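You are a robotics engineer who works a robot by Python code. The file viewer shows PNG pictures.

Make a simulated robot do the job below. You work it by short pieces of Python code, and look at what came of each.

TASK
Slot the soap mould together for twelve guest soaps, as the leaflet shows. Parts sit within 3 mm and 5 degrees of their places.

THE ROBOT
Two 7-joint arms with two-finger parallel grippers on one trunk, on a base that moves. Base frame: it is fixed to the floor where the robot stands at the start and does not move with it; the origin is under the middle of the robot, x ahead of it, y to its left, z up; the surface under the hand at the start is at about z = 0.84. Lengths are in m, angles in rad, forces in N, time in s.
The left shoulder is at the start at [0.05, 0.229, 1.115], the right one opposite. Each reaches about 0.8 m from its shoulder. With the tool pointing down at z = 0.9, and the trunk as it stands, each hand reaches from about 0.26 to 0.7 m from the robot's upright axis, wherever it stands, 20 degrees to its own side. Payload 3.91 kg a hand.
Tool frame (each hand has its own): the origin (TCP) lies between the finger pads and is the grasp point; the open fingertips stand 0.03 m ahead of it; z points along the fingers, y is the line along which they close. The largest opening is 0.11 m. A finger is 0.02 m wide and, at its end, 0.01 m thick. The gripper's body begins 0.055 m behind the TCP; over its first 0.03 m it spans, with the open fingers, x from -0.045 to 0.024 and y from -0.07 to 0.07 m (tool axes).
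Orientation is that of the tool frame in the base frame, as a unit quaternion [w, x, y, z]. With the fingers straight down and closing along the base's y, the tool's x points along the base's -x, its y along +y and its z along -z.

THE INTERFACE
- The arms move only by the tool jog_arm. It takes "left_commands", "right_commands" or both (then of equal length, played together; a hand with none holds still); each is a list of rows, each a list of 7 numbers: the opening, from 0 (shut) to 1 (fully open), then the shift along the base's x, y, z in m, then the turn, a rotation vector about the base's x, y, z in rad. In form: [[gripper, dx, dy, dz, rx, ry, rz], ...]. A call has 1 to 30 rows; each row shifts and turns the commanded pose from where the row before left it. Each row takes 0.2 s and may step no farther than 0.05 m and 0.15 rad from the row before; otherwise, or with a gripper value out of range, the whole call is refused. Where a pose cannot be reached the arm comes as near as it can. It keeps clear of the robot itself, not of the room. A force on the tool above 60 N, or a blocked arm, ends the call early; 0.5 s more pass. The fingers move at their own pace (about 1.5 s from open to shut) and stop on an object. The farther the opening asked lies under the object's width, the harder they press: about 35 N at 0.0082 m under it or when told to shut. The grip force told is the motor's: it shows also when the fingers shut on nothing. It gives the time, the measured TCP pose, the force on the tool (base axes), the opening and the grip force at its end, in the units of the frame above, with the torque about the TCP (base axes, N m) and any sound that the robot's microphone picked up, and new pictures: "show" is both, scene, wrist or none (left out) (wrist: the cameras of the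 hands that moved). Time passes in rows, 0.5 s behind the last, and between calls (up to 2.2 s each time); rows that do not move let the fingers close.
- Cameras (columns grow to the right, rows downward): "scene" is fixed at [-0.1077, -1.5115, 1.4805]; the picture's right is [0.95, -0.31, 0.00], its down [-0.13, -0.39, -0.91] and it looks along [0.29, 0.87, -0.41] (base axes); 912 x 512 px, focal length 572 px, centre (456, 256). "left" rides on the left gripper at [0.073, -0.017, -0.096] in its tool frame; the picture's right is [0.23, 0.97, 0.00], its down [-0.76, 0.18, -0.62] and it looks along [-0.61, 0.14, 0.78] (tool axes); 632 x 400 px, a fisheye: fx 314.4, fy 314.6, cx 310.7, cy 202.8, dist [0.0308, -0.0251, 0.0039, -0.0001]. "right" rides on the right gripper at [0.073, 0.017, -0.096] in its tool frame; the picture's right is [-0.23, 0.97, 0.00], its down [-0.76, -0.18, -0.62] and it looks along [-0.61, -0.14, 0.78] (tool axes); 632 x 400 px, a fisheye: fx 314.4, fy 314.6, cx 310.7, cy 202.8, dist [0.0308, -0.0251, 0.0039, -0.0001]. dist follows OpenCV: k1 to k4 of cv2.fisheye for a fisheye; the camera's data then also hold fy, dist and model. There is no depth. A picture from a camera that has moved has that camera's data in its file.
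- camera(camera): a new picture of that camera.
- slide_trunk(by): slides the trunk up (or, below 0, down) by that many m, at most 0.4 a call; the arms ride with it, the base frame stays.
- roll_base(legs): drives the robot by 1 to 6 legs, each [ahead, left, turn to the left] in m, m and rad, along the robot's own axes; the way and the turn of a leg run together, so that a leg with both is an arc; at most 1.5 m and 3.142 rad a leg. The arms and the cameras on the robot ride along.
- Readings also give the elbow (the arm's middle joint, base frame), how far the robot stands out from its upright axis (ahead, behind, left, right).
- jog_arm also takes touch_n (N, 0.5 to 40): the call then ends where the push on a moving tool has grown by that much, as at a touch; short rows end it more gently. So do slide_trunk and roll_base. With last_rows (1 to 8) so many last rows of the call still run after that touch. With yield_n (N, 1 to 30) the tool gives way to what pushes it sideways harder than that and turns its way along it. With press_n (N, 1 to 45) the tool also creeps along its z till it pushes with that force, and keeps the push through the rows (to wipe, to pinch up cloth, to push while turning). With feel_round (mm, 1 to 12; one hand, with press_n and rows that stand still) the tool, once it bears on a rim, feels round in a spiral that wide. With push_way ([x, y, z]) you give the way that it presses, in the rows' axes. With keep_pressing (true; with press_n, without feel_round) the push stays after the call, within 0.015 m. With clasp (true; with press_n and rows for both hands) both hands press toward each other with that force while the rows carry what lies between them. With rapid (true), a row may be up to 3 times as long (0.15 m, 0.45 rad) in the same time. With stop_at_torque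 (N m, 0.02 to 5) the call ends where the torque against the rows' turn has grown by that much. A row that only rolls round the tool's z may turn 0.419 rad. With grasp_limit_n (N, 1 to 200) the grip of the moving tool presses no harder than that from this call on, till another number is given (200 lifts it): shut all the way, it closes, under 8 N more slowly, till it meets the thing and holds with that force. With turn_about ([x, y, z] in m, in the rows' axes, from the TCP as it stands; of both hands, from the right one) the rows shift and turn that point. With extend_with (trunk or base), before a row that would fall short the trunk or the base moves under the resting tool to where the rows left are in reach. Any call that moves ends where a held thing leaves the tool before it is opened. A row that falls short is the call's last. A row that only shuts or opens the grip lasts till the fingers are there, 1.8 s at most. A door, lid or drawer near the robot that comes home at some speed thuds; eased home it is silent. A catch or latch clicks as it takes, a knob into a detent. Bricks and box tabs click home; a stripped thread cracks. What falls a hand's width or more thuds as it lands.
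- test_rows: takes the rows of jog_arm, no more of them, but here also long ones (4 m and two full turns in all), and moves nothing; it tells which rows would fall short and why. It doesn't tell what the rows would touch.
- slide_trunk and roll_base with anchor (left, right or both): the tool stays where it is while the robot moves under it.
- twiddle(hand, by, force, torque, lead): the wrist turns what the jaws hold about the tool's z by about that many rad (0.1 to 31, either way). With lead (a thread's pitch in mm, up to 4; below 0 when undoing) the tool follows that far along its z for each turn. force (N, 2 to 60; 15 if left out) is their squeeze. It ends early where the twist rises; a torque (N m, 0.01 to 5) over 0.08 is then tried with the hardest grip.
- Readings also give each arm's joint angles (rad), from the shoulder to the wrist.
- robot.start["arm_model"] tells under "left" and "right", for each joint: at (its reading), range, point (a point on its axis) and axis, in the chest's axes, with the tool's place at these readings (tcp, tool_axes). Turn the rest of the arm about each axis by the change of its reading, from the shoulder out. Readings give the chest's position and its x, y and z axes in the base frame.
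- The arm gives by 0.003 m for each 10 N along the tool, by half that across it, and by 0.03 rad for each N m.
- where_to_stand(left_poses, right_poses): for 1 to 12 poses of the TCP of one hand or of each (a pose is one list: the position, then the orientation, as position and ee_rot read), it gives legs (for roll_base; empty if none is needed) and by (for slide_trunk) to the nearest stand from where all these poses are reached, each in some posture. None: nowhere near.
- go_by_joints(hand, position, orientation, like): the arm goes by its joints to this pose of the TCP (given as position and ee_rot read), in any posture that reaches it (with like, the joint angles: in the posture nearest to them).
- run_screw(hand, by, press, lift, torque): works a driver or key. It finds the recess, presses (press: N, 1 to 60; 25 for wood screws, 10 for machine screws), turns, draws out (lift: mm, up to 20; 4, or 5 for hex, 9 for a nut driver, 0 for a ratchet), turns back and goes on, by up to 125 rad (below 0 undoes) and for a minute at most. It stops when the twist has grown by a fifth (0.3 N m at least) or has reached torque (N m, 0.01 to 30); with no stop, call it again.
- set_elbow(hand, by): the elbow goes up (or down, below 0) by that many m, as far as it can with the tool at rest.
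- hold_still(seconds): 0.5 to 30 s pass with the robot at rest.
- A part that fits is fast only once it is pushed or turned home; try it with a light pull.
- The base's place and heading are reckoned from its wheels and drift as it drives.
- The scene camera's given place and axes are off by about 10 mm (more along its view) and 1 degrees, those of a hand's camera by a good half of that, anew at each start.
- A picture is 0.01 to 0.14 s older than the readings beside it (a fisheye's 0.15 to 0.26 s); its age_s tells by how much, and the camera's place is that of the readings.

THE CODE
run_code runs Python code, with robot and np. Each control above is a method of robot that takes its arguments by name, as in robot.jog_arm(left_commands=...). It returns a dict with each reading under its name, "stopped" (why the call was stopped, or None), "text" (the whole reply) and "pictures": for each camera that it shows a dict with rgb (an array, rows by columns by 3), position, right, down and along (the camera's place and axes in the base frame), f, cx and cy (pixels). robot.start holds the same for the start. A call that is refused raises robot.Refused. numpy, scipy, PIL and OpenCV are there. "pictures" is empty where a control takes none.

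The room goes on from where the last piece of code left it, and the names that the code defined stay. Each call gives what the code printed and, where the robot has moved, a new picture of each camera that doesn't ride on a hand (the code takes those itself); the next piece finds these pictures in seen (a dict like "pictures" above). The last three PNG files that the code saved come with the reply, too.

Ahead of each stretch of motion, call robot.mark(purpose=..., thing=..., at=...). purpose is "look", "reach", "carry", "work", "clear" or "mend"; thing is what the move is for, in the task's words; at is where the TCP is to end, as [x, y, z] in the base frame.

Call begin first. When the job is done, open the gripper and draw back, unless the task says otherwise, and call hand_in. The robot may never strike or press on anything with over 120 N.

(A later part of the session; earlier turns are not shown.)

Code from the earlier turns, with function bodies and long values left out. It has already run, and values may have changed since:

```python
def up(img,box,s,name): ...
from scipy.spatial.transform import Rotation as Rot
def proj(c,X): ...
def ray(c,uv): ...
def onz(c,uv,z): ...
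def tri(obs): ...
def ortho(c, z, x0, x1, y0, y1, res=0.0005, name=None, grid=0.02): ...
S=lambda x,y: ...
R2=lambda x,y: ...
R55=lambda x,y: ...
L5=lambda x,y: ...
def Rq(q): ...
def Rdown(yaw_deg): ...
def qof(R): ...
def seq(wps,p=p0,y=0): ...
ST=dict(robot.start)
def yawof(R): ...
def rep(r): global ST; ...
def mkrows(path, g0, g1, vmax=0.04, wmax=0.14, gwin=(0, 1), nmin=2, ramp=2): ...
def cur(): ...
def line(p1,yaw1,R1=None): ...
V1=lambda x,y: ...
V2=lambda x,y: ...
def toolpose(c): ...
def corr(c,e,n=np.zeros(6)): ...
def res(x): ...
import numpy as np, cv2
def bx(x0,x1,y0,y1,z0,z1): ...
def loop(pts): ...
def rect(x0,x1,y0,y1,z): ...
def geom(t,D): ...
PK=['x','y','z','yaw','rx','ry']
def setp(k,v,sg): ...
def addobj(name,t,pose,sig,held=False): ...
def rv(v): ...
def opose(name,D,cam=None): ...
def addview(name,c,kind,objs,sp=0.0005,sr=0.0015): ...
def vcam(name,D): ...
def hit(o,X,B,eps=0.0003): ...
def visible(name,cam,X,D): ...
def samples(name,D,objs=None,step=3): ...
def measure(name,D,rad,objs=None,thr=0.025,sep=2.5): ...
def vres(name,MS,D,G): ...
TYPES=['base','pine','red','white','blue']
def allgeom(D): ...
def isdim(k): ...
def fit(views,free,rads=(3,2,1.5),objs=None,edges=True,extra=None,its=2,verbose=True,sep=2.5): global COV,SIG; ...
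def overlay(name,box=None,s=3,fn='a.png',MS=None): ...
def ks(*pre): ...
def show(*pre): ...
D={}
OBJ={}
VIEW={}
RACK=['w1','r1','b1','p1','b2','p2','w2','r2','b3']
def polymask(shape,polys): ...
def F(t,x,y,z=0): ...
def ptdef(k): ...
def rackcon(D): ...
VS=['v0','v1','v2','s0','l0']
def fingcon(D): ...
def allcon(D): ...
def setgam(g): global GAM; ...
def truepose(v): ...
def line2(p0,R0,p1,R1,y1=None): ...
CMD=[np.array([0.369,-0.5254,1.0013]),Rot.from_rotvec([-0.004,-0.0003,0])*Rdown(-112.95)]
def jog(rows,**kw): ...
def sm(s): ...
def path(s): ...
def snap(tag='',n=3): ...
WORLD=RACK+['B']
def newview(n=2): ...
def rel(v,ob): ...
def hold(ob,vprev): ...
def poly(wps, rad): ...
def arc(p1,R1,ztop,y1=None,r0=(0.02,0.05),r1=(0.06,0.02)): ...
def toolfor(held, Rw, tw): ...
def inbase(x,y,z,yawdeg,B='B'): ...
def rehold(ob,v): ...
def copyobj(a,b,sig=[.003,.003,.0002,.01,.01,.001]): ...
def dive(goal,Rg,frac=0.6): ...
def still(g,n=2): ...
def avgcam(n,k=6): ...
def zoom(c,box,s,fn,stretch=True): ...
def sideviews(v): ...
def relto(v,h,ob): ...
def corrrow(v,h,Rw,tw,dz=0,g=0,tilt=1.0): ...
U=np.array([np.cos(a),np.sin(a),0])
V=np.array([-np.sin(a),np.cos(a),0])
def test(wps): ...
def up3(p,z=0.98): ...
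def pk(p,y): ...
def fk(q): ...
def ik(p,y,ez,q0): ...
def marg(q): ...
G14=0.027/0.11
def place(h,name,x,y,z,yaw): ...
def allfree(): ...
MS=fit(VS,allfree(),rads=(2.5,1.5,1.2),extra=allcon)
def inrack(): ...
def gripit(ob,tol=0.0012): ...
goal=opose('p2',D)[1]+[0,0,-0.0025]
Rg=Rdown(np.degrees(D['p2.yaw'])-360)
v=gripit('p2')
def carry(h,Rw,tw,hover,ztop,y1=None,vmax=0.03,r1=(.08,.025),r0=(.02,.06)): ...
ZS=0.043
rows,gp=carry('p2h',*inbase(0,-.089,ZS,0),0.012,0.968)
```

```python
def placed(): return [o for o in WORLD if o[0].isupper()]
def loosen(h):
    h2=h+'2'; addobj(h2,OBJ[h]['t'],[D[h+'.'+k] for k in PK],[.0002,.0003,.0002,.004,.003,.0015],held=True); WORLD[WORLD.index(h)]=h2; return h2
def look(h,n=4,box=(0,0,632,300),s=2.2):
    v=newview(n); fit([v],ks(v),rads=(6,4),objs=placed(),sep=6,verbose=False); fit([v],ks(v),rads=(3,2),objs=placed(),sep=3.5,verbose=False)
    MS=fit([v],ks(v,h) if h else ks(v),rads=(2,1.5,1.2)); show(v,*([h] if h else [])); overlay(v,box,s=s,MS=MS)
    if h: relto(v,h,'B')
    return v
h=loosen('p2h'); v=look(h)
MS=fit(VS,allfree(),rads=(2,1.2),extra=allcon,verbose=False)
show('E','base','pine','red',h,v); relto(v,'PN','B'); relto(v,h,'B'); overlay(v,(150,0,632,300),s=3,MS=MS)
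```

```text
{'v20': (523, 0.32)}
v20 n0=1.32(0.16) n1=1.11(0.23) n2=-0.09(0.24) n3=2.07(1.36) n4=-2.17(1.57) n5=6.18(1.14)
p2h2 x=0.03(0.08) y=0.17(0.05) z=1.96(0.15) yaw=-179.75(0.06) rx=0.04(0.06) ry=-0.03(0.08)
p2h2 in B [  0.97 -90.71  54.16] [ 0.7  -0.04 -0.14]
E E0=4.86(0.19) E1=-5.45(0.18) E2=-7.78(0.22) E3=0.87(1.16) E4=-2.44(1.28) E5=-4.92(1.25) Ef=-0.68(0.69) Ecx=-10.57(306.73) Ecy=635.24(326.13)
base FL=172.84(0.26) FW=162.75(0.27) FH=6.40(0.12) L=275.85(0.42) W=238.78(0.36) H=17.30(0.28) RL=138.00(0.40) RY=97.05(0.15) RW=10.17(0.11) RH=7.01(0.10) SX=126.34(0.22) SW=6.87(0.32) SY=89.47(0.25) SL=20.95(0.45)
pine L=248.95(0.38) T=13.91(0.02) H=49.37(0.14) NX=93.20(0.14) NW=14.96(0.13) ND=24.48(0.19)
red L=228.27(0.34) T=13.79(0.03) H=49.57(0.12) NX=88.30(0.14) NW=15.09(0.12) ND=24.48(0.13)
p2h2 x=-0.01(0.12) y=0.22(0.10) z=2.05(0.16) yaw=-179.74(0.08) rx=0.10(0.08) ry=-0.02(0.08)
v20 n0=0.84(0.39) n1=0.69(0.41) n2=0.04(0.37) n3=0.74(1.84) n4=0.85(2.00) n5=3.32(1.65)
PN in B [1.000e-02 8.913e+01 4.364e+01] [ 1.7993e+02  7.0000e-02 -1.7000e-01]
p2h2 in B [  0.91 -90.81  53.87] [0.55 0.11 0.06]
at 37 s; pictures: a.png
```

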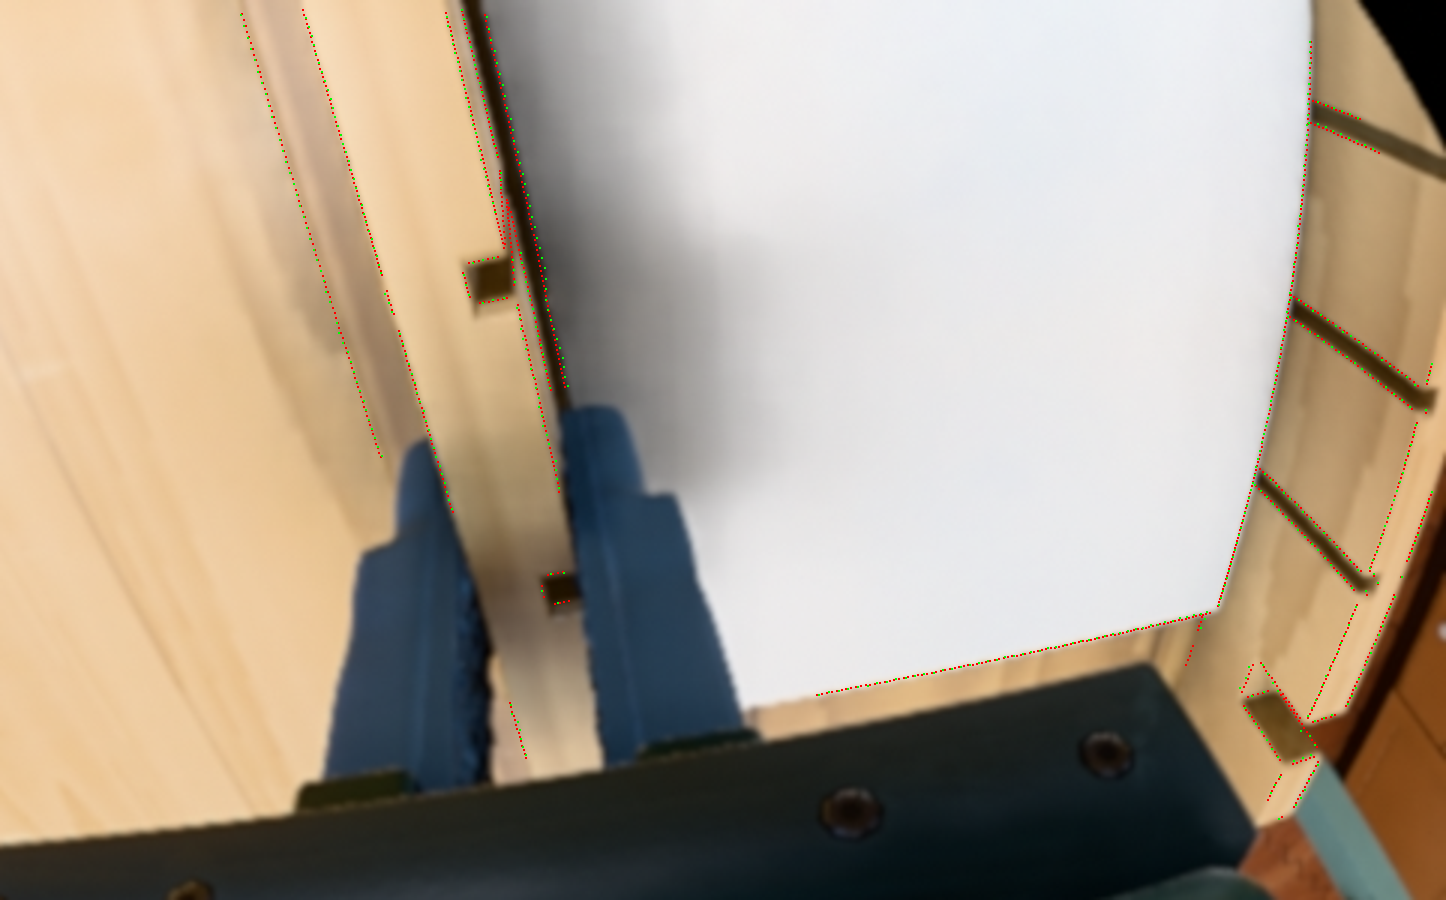

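```python
ZS=0.0434
row,dz=corrrow(v,h,*inbase(0,-.0888,ZS,0),dz=-0.0015,tilt=0.5)
r=jog([row]+still(0,2))
v=look(h,box=(150,0,632,300),s=3)
```

```text
corr mm [ -2.2   -0.02 -10.47] mrad [ 0.7 -0.8 -9.6]
t 38.0 p [0.5874, -0.2815, 0.9159] yaw -294.24 tilt [-0.0006 -0.0028] F [0.1, 1.1, -2.7] T [-0.03, 0.02, 0.0] gap 0.0136 grip 35.2 stop None
    left_mean force: [0.02, 0.49, 0.38]
    right_mean force: [-0.07, 0.13, -1.29]
    right joints allow a turn about the tool's z of: [0.698, -5.411]
   read-cmd mm [-0.3 -0.1  1. ] mrad [-1.2  1.3 -4.6]
{'v21': (469, 0.17)}
v21 n0=0.08(0.18) n1=-1.02(0.19) n2=0.70(0.26) n3=-0.71(1.16) n4=-4.09(1.86) n5=3.19(1.05)
p2h2 x=-0.00(0.08) y=0.17(0.05) z=2.06(0.15) yaw=-179.67(0.06) rx=0.03(0.13) ry=-0.02(0.08)
p2h2 in B [ -0.72 -88.05  52.52] [-0.01  0.08 -0.29]
at 38 s; pictures: scene, a.png
```

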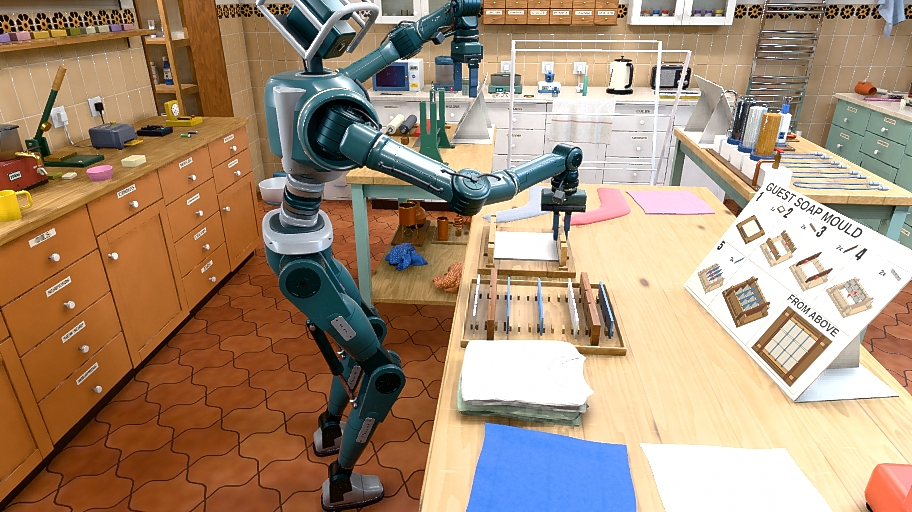

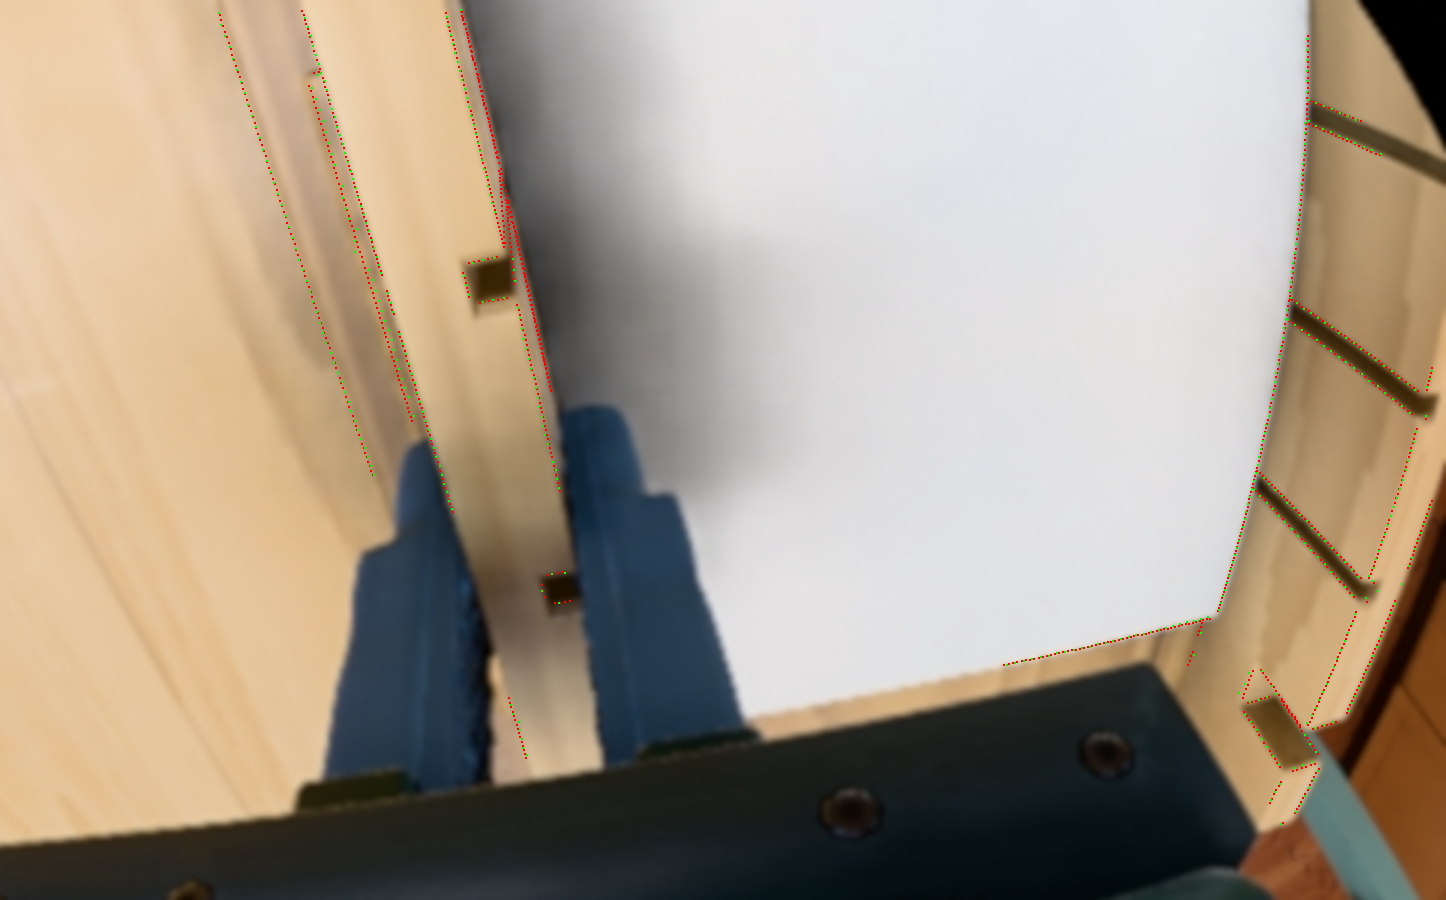

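```python
def corrrow(v,h,Rw,tw,dz=0,g=0,tilt=0.5,depth=None):
    # match the part's lower edge; turn fully in yaw, partly in tilt
    p,R=truepose(v); cam=vcam(v,D); Rh,th=opose(h,D,cam); H=depth if depth is not None else D[OBJ[h]['t']+'.H']
    w=Rot.from_matrix(Rw@Rh.T).as_rotvec(); w[:2]*=tilt
    b=p+rv(w)@(th+Rh@[0,0,-H]-p); d=tw+Rw@[0,0,-H]-b
    print('corr mm',(d*1000).round(2),'u,v',round(d@U*1000,2),round(d@V*1000,2),'mrad',(w*1000).round(1)); CMD[:]=p,R
    assert np.hypot(d[0],d[1])<0.005 and np.linalg.norm(w)<0.03
    return [g,d[0],d[1],dz,*w],d[2]
VS.remove(v); v=look(h,box=(150,0,632,300),s=3)
row,dz=corrrow(v,h,*inbase(0,-.0888,ZS,0),dz=-0.0003)
r=jog([row]+[[0,0,0,-.001,0,0,0]]*2+[[0,0,0,-.0015,0,0,0]]*6+still(0),touch_n=4)
v=look(h,box=(150,0,632,300),s=3); VS.remove(v)
```

```text
{'v22': (464, 0.17)}
v22 n0=0.04(0.18) n1=-1.04(0.18) n2=0.72(0.26) n3=-0.84(1.16) n4=-4.19(1.87) n5=2.93(1.02)
p2h2 x=-0.01(0.08) y=0.17(0.05) z=2.04(0.15) yaw=-179.67(0.06) rx=-0.03(0.17) ry=-0.02(0.08)
p2h2 in B [ -0.75 -88.03  52.52] [-0.02  0.08 -0.37]
corr mm [ 0.87  0.48 -9.12] u,v 0.61 0.79 mrad [2.  2.6 0.3]
t 40.4 p [0.5898, -0.2812, 0.9065] yaw -294.24 tilt [-0.0017 -0.0011] F [0.7, -0.9, 2.0] T [0.05, -0.01, 0.02] gap 0.0136 grip 35.2 stop None
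    left_mean force: [0.42, -0.38, 0.29]
    right_mean force: [-0.21, -0.64, 1.95]
    right joints allow a turn about the tool's z of: [0.698, -5.411]
   read-cmd mm [2.2 0.2 2.7] mrad [ 0.9  3.8 -3.3]
{'v23': (424, 0.17)}
v23 n0=-0.48(0.18) n1=-1.55(0.17) n2=-0.09(0.30) n3=-1.07(1.28) n4=-3.68(2.07) n5=1.95(0.94)
p2h2 x=0.00(0.08) y=0.17(0.05) z=2.07(0.15) yaw=-179.71(0.06) rx=-0.04(0.17) ry=-0.01(0.08)
p2h2 in B [  0.6  -88.6   43.67] [-0.04  0.01 -0.35]
at 40 s; pictures: scene, a.png
```

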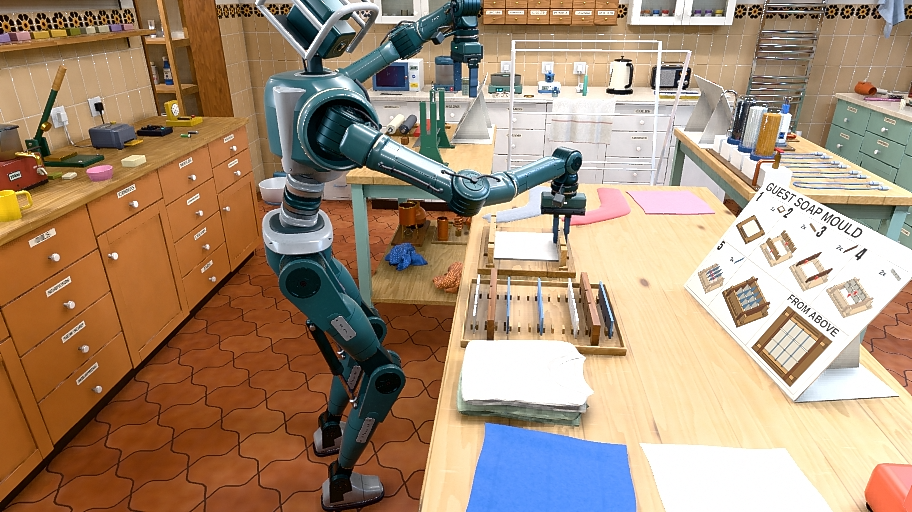

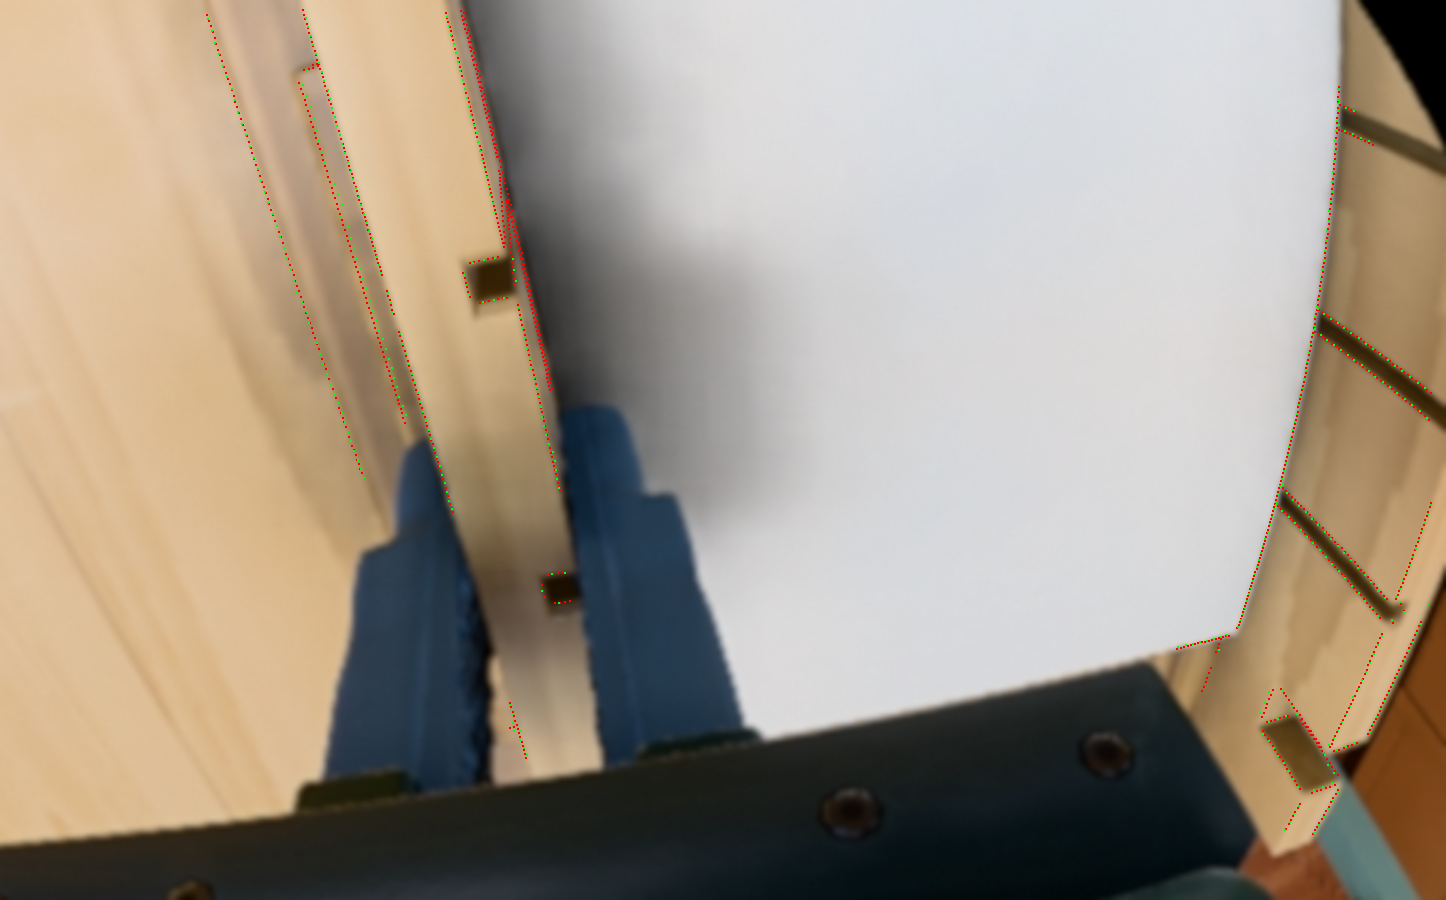

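```python
def release(h,name,x,y,z,yaw,g,thing):
    p,_=cur(); robot.mark(purpose='clear',thing=thing,at=[float(p[0]),float(p[1]),float(p[2]+.06)])
    jog([[g,0,0,0,0,0,0]]); place(h,name,x,y,z,yaw)
    v=newview(2); fit([v],ks(v),rads=(4,2),objs=[o for o in placed() if o!=name],sep=4,verbose=False); MS=fit([v],ks(v,name),rads=(3,2,1.5)); relto(v,name,'B'); overlay(v,(0,0,632,300),s=2.2,MS=MS,fn='b.png')
    assert ST['right_finger_gap']>g*.11-.003
    CMD[:]=truepose(v); return v
def fetch(ob,yaw,g0,g1,thing,dz=-0.0025,ztop=0.965,zoff=0.002,dv=0):
    goal=opose(ob,D)[1]+[0,0,dz]+V*dv; y=np.degrees(D[ob+'.yaw']); y+=180*np.round((yaw-y)/180)
    CMD[0]=CMD[0]-[0,0,zoff]
    rows=mkrows(arc(goal,Rdown(y),ztop,y,r0=(.015,.05),r1=(.06,.02)),g0,g1,vmax=0.032,wmax=0.14,gwin=(.3,.6))+still(g1,1)
    t=robot.test_rows(right_commands=rows)['text']; print(len(rows),t); assert 'every row' in t
    robot.mark(purpose='reach',thing=thing,at=[float(a) for a in goal])
    return jog(rows)
v=release(h,'PF',0.0005,-.0888,ZS,0,G14,'second long wall of the soap mould')
r=fetch('r2',-293.8,G14,G14,'first end wall of the soap mould')
def pregrip(ob):
    v=newview(1); MS=fit([v],ks(v),rads=(7,4,2,1.5),sep=3); VS.remove(v)
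    t,R=rel(v,ob); e=R.as_euler('ZYX',degrees=True); print('before grip',(t*1000).round(2),e.round(2)); overlay(v,s=2,MS=MS); return v
v=pregrip('r2')
```

```text
t 41.1 p [0.5887, -0.282, 0.9052] yaw -294.08 tilt [-0.0083  0.0018] F [-0.6, 1.0, 0.0] T [-0.02, -0.01, 0.0] gap 0.027 grip 0.1 stop None
    left_mean force: [-0.13, 0.04, -0.01]
    right_mean force: [0.17, 0.03, 0.51]
    right joints allow a turn about the tool's z of: [0.698, -5.411]
   read-cmd mm [ 1.1 -0.6  1.4] mrad [ 3.7 10.4 -0.6]
{'v24': (462, 0.16)}
PF in B [  0.64 -88.68  43.6 ] [-0.11 -0.2   0.31]
17 every row is in reach
t 44.6 p [0.491, -0.5929, 0.8927] yaw -293.92 tilt [ 0.0028 -0.0006] F [-0.2, -0.5, -0.4] T [0.02, 0.0, -0.02] gap 0.027 grip 0.1 stop None
    right joints allow a turn about the tool's z of: [1.396, -4.538]
   read-cmd mm [-0.7  0.6  1.1] mrad [-0.6 -2.8 -2.2]
{'v25': (871, 0.16)}
before grip [ 0.86  1.3  -0.11] [-1.7972e+02  7.0000e-02  1.4000e-01]
at 45 s; pictures: scene, b.png, a.png
```

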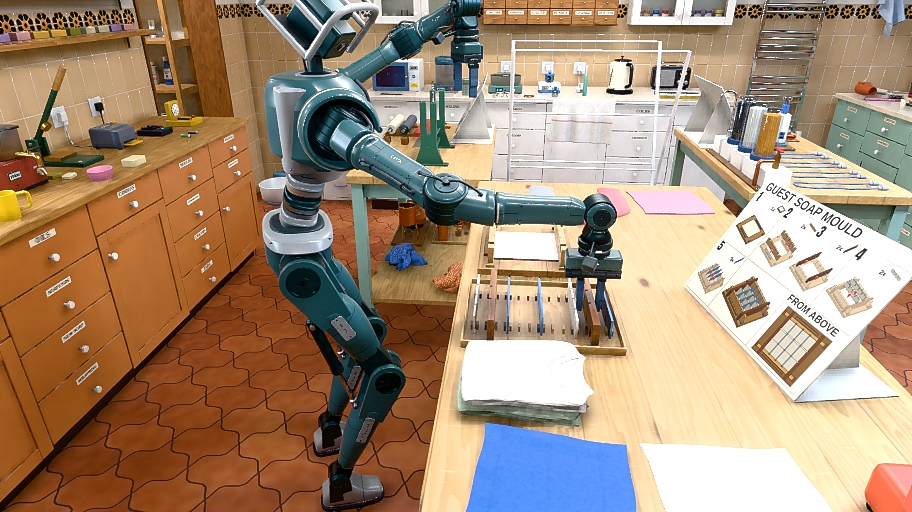

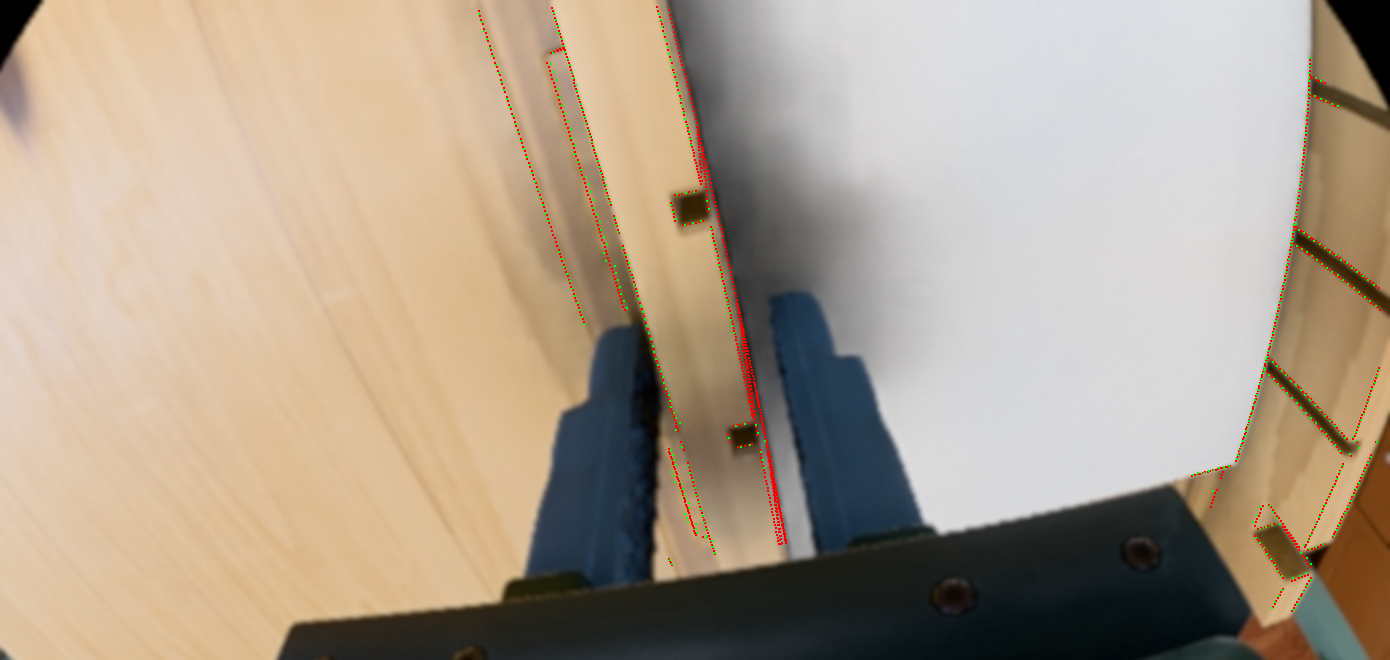

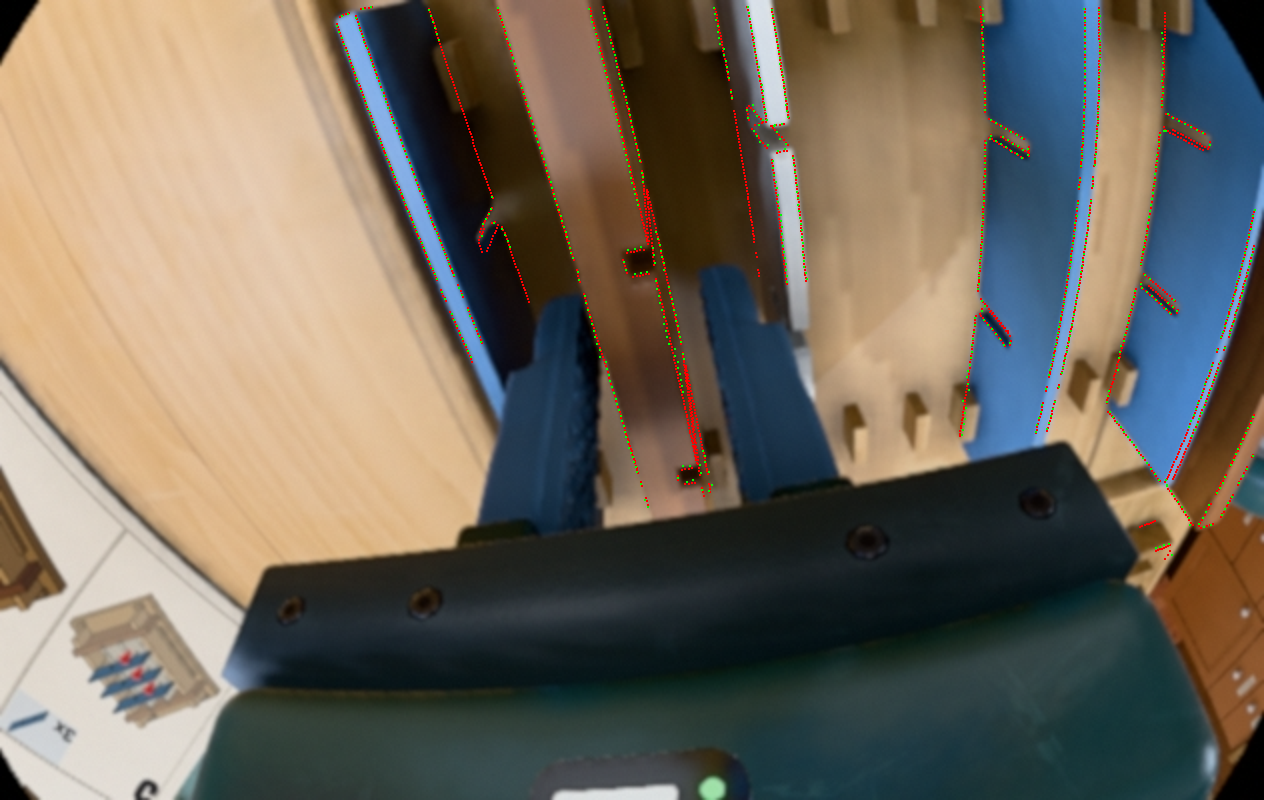

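```python
def gripit(ob,g0,zt=0.002,dv=0):
    v=pregrip(ob); t,R=rel(v,ob); e=R.as_euler('ZYX'); cam=vcam(v,D); F=cam['tM']@np.diag([1.,-1,-1])
    d=F@(t-[0,0.00015,zt])+V*dv; dy=(e[0]-np.radians(0.2)+np.pi/2)%np.pi-np.pi/2
    assert np.linalg.norm(d)<0.006 and abs(dy)<0.03
    d=d*0.85; print('corr',(d*1000).round(2),round(dy,4))
    rows=[[0,0,0,0,0,0,0]]
    if abs(d@U)>0.0004 or abs(dy)>0.005: rows=[[g0-0.05,*d,0,0,dy*.85]]+rows
    jog(rows)
    hold(ob,v); setp(ob+'h.yaw',D[ob+'h.yaw']+np.radians(.2),.004)
    v=newview(3); fit([v],ks(v),rads=(4,2,1.5),objs=inrack()+['B'],verbose=False); MS=rehold(ob,v); show(v,ob+'h'); CMD[:]=truepose(v)
    overlay(v,s=2,MS=MS); return v
v=gripit('r2',G14)
rows,gp=carry('r2h',*inbase(.0935,0,ZS,90),0.056,0.985,r1=(.08,.015))
print(np.round(rows,3))
```

```text
{'v26': (875, 0.16)}
before grip [ 0.86  1.31 -0.11] [-1.7972e+02  8.0000e-02  1.4000e-01]
corr [ 0.6  -1.06 -1.8 ] 0.0014
t 45.3 p [0.4908, -0.594, 0.8904] yaw -293.99 tilt [ 0.0055 -0.0012] F [1.0, 0.2, 1.4] T [0.0, -0.01, 0.03] gap 0.0135 grip 34.7 stop None
    right joints allow a turn about the tool's z of: [1.396, -4.538]
   read-cmd mm [-1.5  0.5  0.6] mrad [-1.2 -5.5 -4.5]
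{'v27': (875, 0.15)}
v27 n0=-0.33(0.02) n1=0.37(0.04) n2=-0.13(0.05) n3=-0.93(0.51) n4=0.89(0.64) n5=-0.29(0.27)
r2h x=-0.17(0.13) y=0.10(0.06) z=2.67(0.17) yaw=-179.68(0.06) rx=0.02(0.10) ry=0.03(0.06)
25 every row is in reach [ 0.5443 -0.1604  0.9053] -204.04606995633696
[[ 0.     0.     0.     0.004  0.     0.     0.   ]
 [ 0.     0.     0.     0.006  0.     0.     0.   ]
 [ 0.     0.     0.     0.008  0.     0.     0.   ]
 [ 0.     0.     0.     0.01   0.     0.     0.   ]
 [ 0.     0.     0.     0.019  0.     0.     0.   ]
 [ 0.     0.     0.     0.029 -0.    -0.     0.   ]
 [ 0.     0.003  0.021  0.017 -0.    -0.     0.075]
 [ 0.     0.003  0.028  0.002 -0.    -0.     0.103]
 [ 0.     0.003  0.028  0.    -0.    -0.     0.103]
 [ 0.     0.003  0.028  0.    -0.     0.     0.103]
 [ 0.     0.003  0.028  0.    -0.     0.     0.103]
 [ 0.     0.003  0.028  0.    -0.     0.     0.103]
 [ 0.     0.003  0.028  0.    -0.     0.     0.103]
 [ 0.     0.003  0.028  0.     0.     0.     0.103]
 [ 0.     0.003  0.028  0.     0.     0.     0.103]
 [ 0.     0.003  0.028  0.     0.     0.     0.103]
 [ 0.     0.003  0.028  0.     0.     0.     0.103]
 [ 0.     0.003  0.028  0.     0.    -0.     0.103]
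 [ 0.     0.003  0.028  0.     0.    -0.     0.103]
 [ 0.     0.003  0.028 -0.     0.    -0.     0.103]
 [ 0.     0.003  0.028 -0.003  0.    -0.     0.102]
 [ 0.     0.002  0.015 -0.01   0.    -0.     0.053]
 [ 0.     0.     0.    -0.01   0.    -0.     0.   ]
 [ 0.     0.     0.     0.     0.     0.     0.   ]
 [ 0.     0.     0.     0.     0.     0.     0.   ]]
at 45 s; pictures: scene, a.png
```

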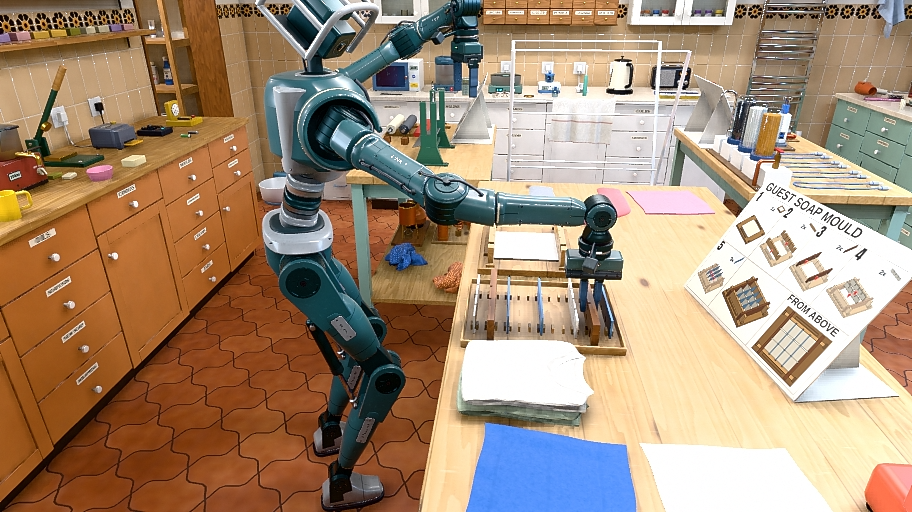

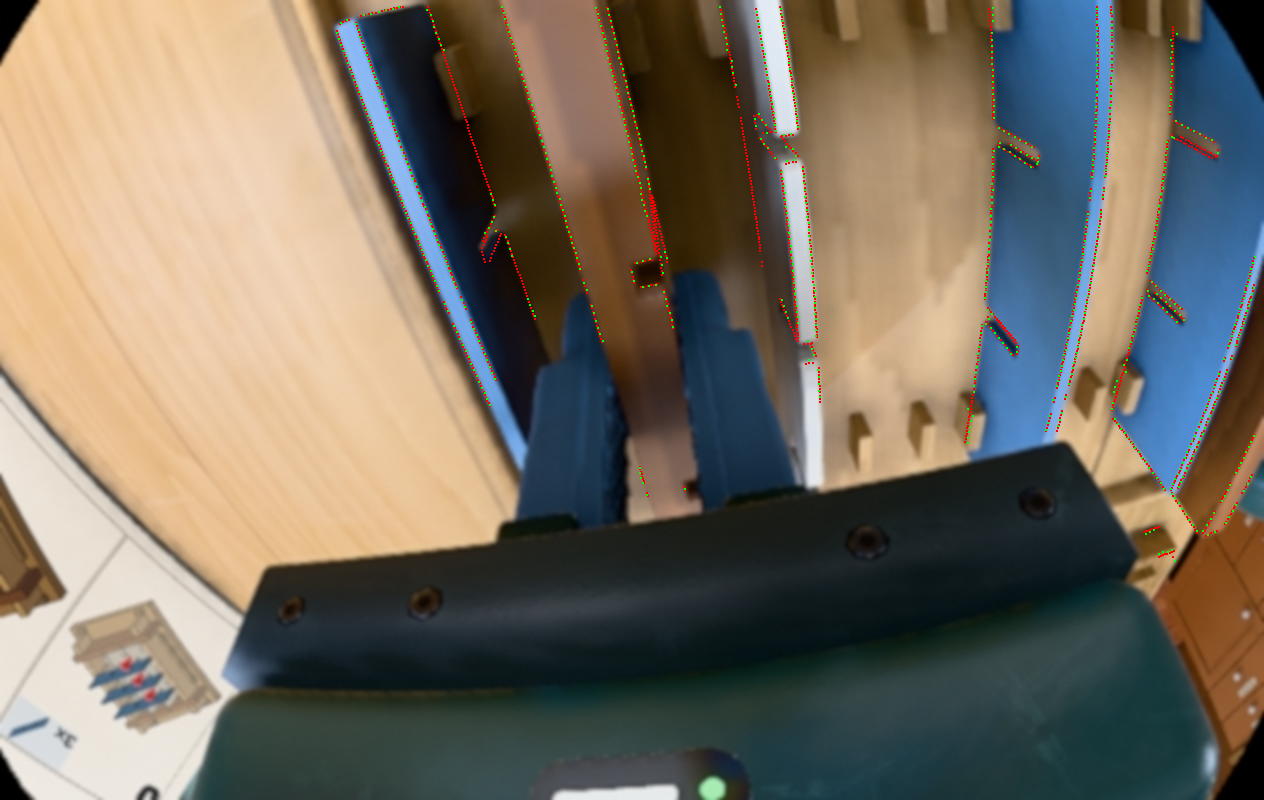

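```python
robot.mark(purpose='carry',thing='first end wall of the soap mould',at=gp)
r=jog(rows); print(ST['right_joint angles'])
```

```text
t 50.4 p [0.5456, -0.1609, 0.9607] yaw -203.65 tilt [0.0024 0.0015] F [0.2, 0.5, -0.9] T [-0.02, 0.01, 0.0] gap 0.0135 grip 34.7 stop None
    left_mean force: [-0.07, -0.05, 0.08]
    right_mean force: [-0.18, -0.21, -0.81]
    right joints allow a turn about the tool's z of: [1.92, -4.189]
   read-cmd mm [ 1.3 -0.5 -0.6] mrad [ 0.9 -2.5  6.9]
[1.232, 0.478, -1.157, 1.346, -1.922, 1.737, 1.189]
at 50 s; pictures: scene
```

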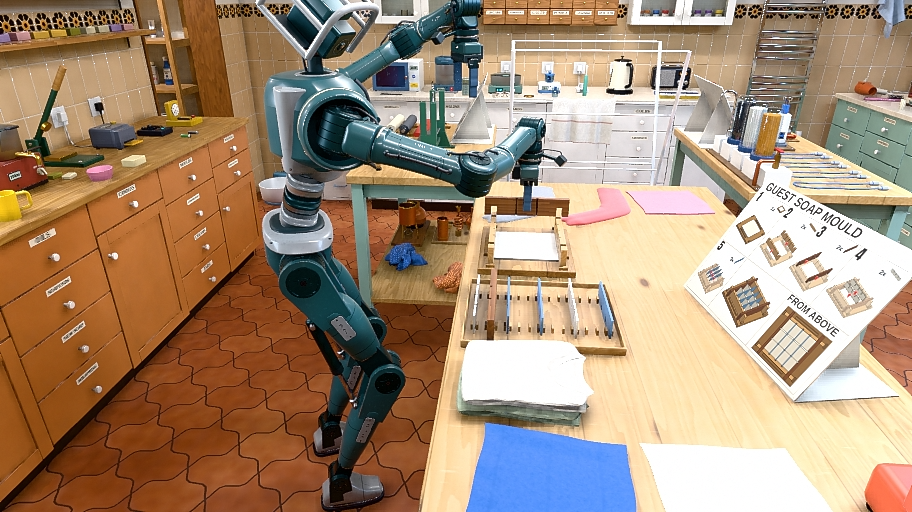

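```python
assert ST['right_finger_gap']>0.01
h=loosen('r2h'); v=look(h)
for x in ['v4','v1']: VS.remove(x)
MS=fit(VS,allfree(),rads=(2,1.2),extra=allcon,verbose=False)
show('E','base','pine','red',h,v); relto(v,'PN','B'); relto(v,'PF','B'); relto(v,h,'B'); overlay(v,(150,0,632,300),s=3,MS=MS)
```

```text
{'v28': (491, 0.21)}
v28 n0=-0.36(0.20) n1=-0.29(0.14) n2=-0.52(0.18) n3=-2.85(1.06) n4=-2.82(1.43) n5=1.44(0.58)
r2h2 x=-0.18(0.10) y=0.02(0.06) z=2.79(0.17) yaw=-179.86(0.06) rx=0.02(0.17) ry=0.04(0.08)
r2h2 in B [92.48  0.33 99.46] [90.13  0.26 -0.18]
E E0=5.11(0.18) E1=-5.44(0.17) E2=-8.18(0.21) E3=1.10(1.14) E4=-2.29(1.26) E5=-5.30(1.15) Ef=-0.56(0.65) Ecx=-56.23(310.37) Ecy=673.26(319.88)
base FL=173.12(0.23) FW=163.26(0.23) FH=6.28(0.11) L=276.07(0.36) W=239.17(0.31) H=17.24(0.28) RL=138.07(0.33) RY=97.19(0.14) RW=9.77(0.11) RH=6.98(0.10) SX=126.44(0.21) SW=7.38(0.33) SY=89.61(0.24) SL=20.57(0.44)
pine L=249.43(0.35) T=13.92(0.02) H=49.56(0.13) NX=93.28(0.12) NW=15.17(0.12) ND=24.73(0.14)
red L=228.85(0.31) T=13.81(0.03) H=49.72(0.12) NX=88.64(0.13) NW=15.09(0.14) ND=24.58(0.13)
r2h2 x=-0.19(0.13) y=0.02(0.10) z=2.81(0.18) yaw=-179.84(0.08) rx=0.02(0.17) ry=0.04(0.08)
v28 n0=-0.40(0.40) n1=-0.22(0.36) n2=-0.53(0.33) n3=0.05(1.67) n4=0.23(1.83) n5=1.37(1.21)
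PN in B [-3.000e-02  8.880e+01  4.416e+01] [ 1.7994e+02  4.0000e-02 -2.7000e-01]
PF in B [  0.64 -88.92  43.72] [-0.19 -0.06  0.04]
r2h2 in B [92.33 -0.12 99.64] [ 9.009e+01  4.000e-02 -2.600e-01]
at 50 s; pictures: a.png
```

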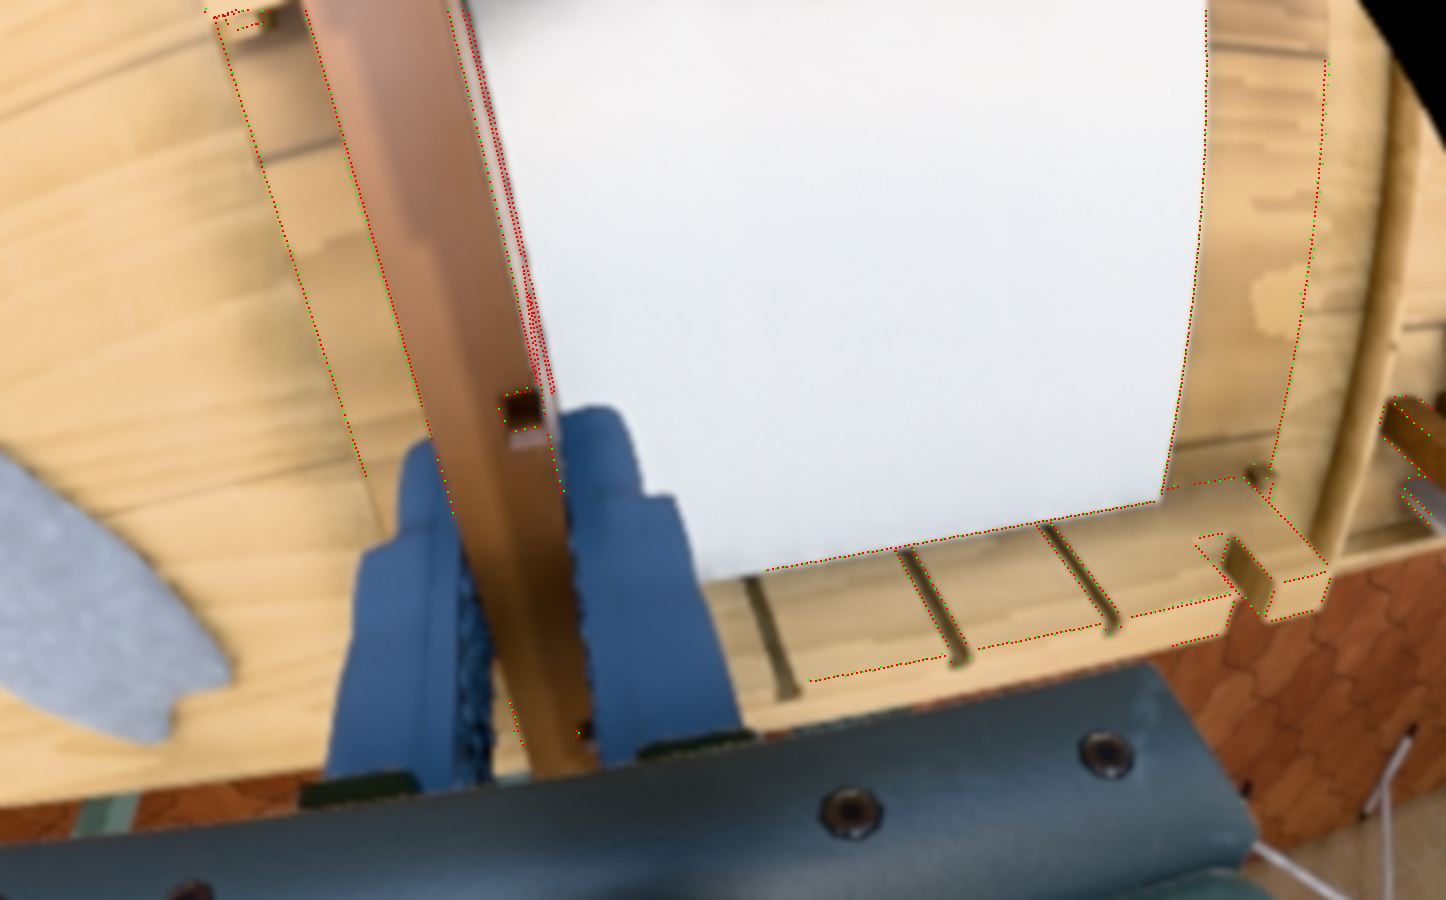

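```python
def opt(ob,x,y,z):
    R,t=opose(ob,D); return R@np.array([x,y,z])+t
def between(A,B_,yaw_hint,z):
    d=B_-A; y=np.arctan2(d[1],d[0]); y0=D['B.yaw']+np.radians(yaw_hint); y+=np.pi*np.round((y0-y)/np.pi)
    t=(A+B_)/2; t[2]=D['B.z']+z; Rb,tb=opose('B',D); print('target in B',((t-tb)@Rb*1000).round(2),round(np.degrees(y-D['B.yaw']),2),'span',round(np.linalg.norm(d)*1000,2))
    return rv([0,0,y]),t
ZS=0.0437
tgtL=lambda:between(opt('PN',-D['pine.NX'],0,-.01),opt('PF',D['pine.NX'],0,-.01),90,ZS)
row,dz=corrrow(v,h,*tgtL(),dz=-0.001,depth=.035)
row[1:3]=np.array(row[1:3])*0.85
down=lambda d,n:[[0,0,0,-d/n,0,0,0]]*n
r=jog([row]+down(.003,2)+down(.006,3)+down(.017,4)+still(0),touch_n=4)
v=look(h,box=(150,0,632,300),s=3); VS.remove(v)
```

```text
target in B [93.6  -0.23 43.69] 90.22 span 177.98
corr mm [  0.57   1.04 -55.95] u,v 0.1 1.18 mrad [-2.   1.3  2.3]
t 53.0 p [0.5477, -0.1591, 0.9349] yaw -203.65 tilt [-0.0012 -0.0059] F [0.7, -0.3, -0.7] T [-0.02, 0.0, -0.01] gap 0.0135 grip 35.2 stop None
    left_mean force: [-0.37, -0.12, 0.47]
    right_mean force: [-0.05, 0.72, -0.89]
    right joints allow a turn about the tool's z of: [2.094, -4.189]
   read-cmd mm [3.6 1.  0.7] mrad [-8.5  2.  -0.9]
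{'v29': (424, 0.18)}
v29 n0=-1.48(0.19) n1=-0.28(0.14) n2=-0.63(0.22) n3=0.40(1.25) n4=-1.87(1.37) n5=0.95(0.60)
r2h2 x=-0.20(0.11) y=0.04(0.07) z=2.81(0.17) yaw=-179.89(0.08) rx=0.02(0.17) ry=0.04(0.08)
r2h2 in B [94.08 -0.35 72.64] [90.03  0.15  0.29]
at 53 s; pictures: scene, a.png
```

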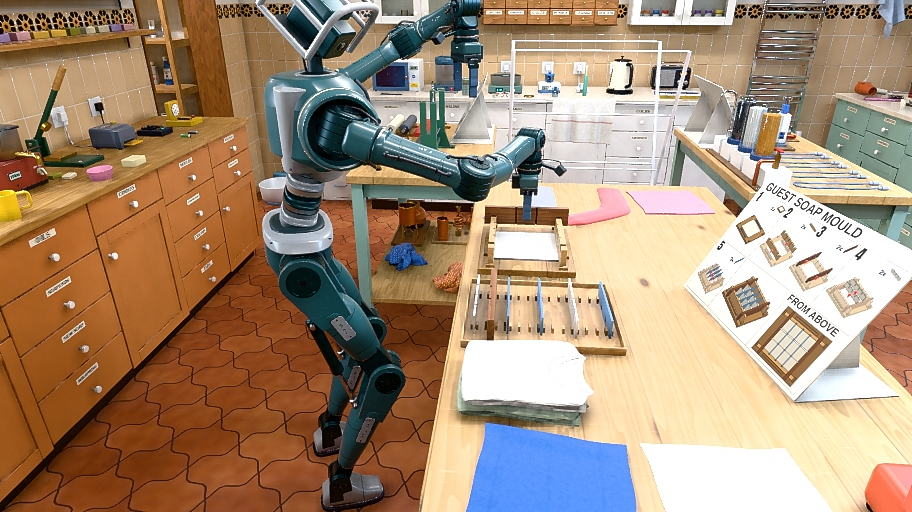

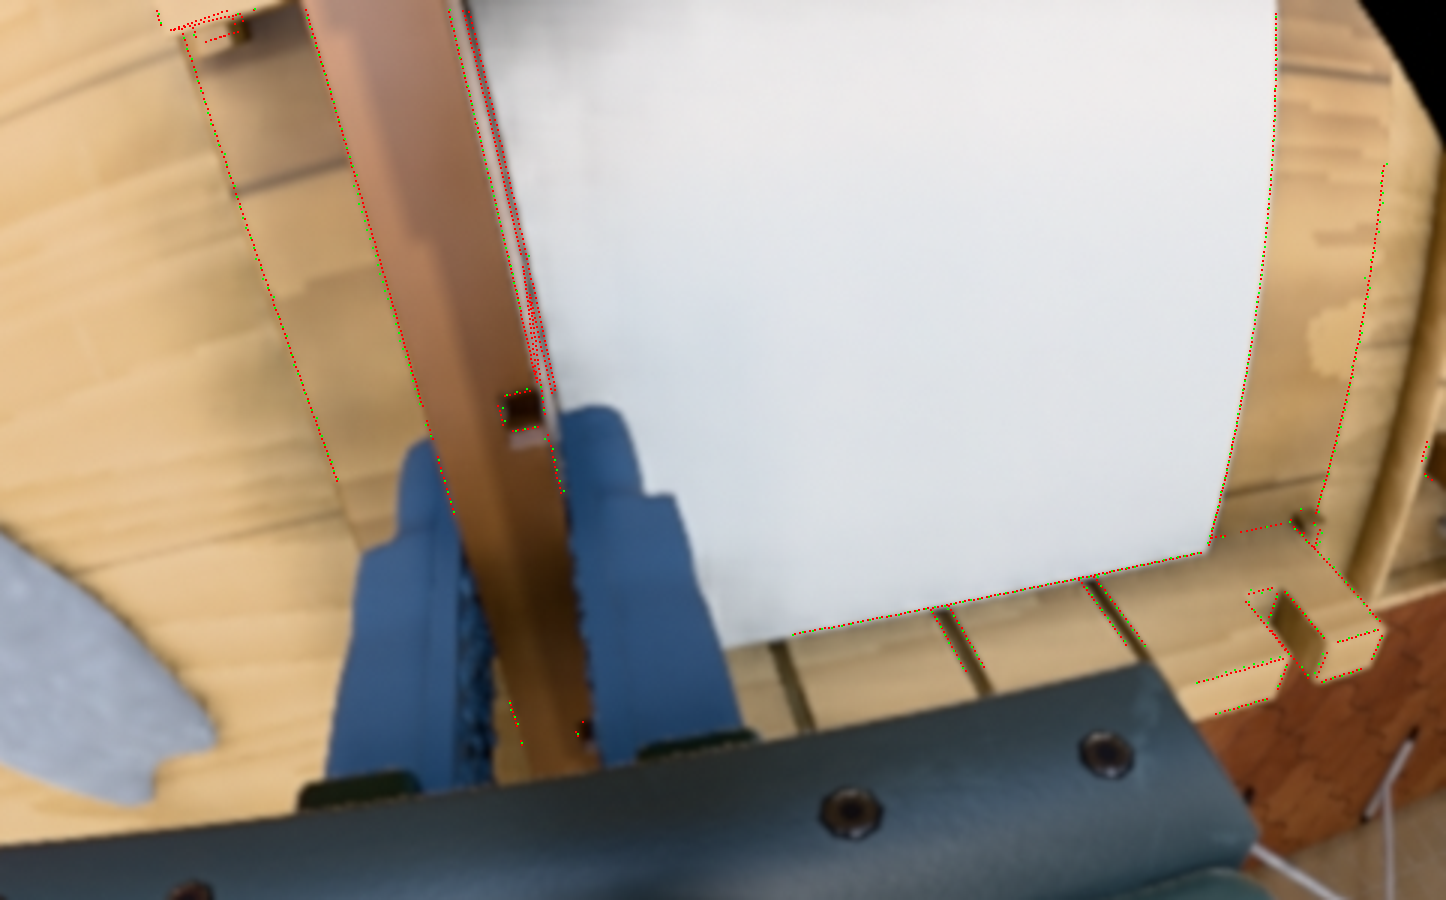

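```python
v=look(h,box=(150,0,632,300),s=3)
row,dz=corrrow(v,h,*tgtL(),dz=-0.001,depth=.035,tilt=.3)
row[1:3]=np.array(row[1:3])*0.7; row[6]*=.7
r=jog([row]+down(.007,5)+down(.016,5)+down(.0075,5)+still(0),touch_n=4)
v=look(h,box=(150,0,632,300),s=3); VS.remove(v)
```

```text
{'v30': (423, 0.18)}
v30 n0=-1.39(0.22) n1=-0.32(0.14) n2=-0.56(0.22) n3=0.73(1.25) n4=-1.83(1.36) n5=0.63(0.70)
r2h2 x=-0.19(0.11) y=0.03(0.07) z=2.80(0.17) yaw=-179.88(0.08) rx=0.01(0.17) ry=0.04(0.08)
r2h2 in B [94.06 -0.46 72.7 ] [90.03  0.14  0.27]
target in B [93.6  -0.23 43.69] 90.22 span 177.98
corr mm [ -0.4   -0.2  -29.01] u,v -0.29 -0.34 mrad [1.6 0.2 3.3]
t 56.6 p [0.5471, -0.1591, 0.9073] yaw -203.65 tilt [-0.0028 -0.0035] F [-0.5, 0.3, -0.1] T [0.03, 0.0, 0.02] gap 0.0135 grip 34.8 stop stopped in row 15 (right hand): the force on the tool changed by as much as was asked; the commanded pose now lies on the row's line, as far along as the tool got
    right joints allow a turn about the tool's z of: [1.92, -4.189]
    stopped in row 15 (right hand): the force on the tool changed by as much as was asked; the commanded pose now lies on the row's line, as far along as the tool got
   read-cmd mm [2.8 0.6 4.5] mrad [-0.4  2.6 -0.5]
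{'v31': (347, 0.21)}
v31 n0=-1.37(0.14) n1=0.27(0.11) n2=0.25(0.25) n3=-3.17(1.47) n4=-1.35(1.35) n5=1.93(0.47)
r2h2 x=-0.19(0.11) y=-0.02(0.08) z=2.79(0.17) yaw=-179.91(0.08) rx=0.01(0.17) ry=0.04(0.08)
r2h2 in B [94.1   0.21 43.77] [90.05  0.17  0.4 ]
at 57 s; pictures: scene, a.png
```

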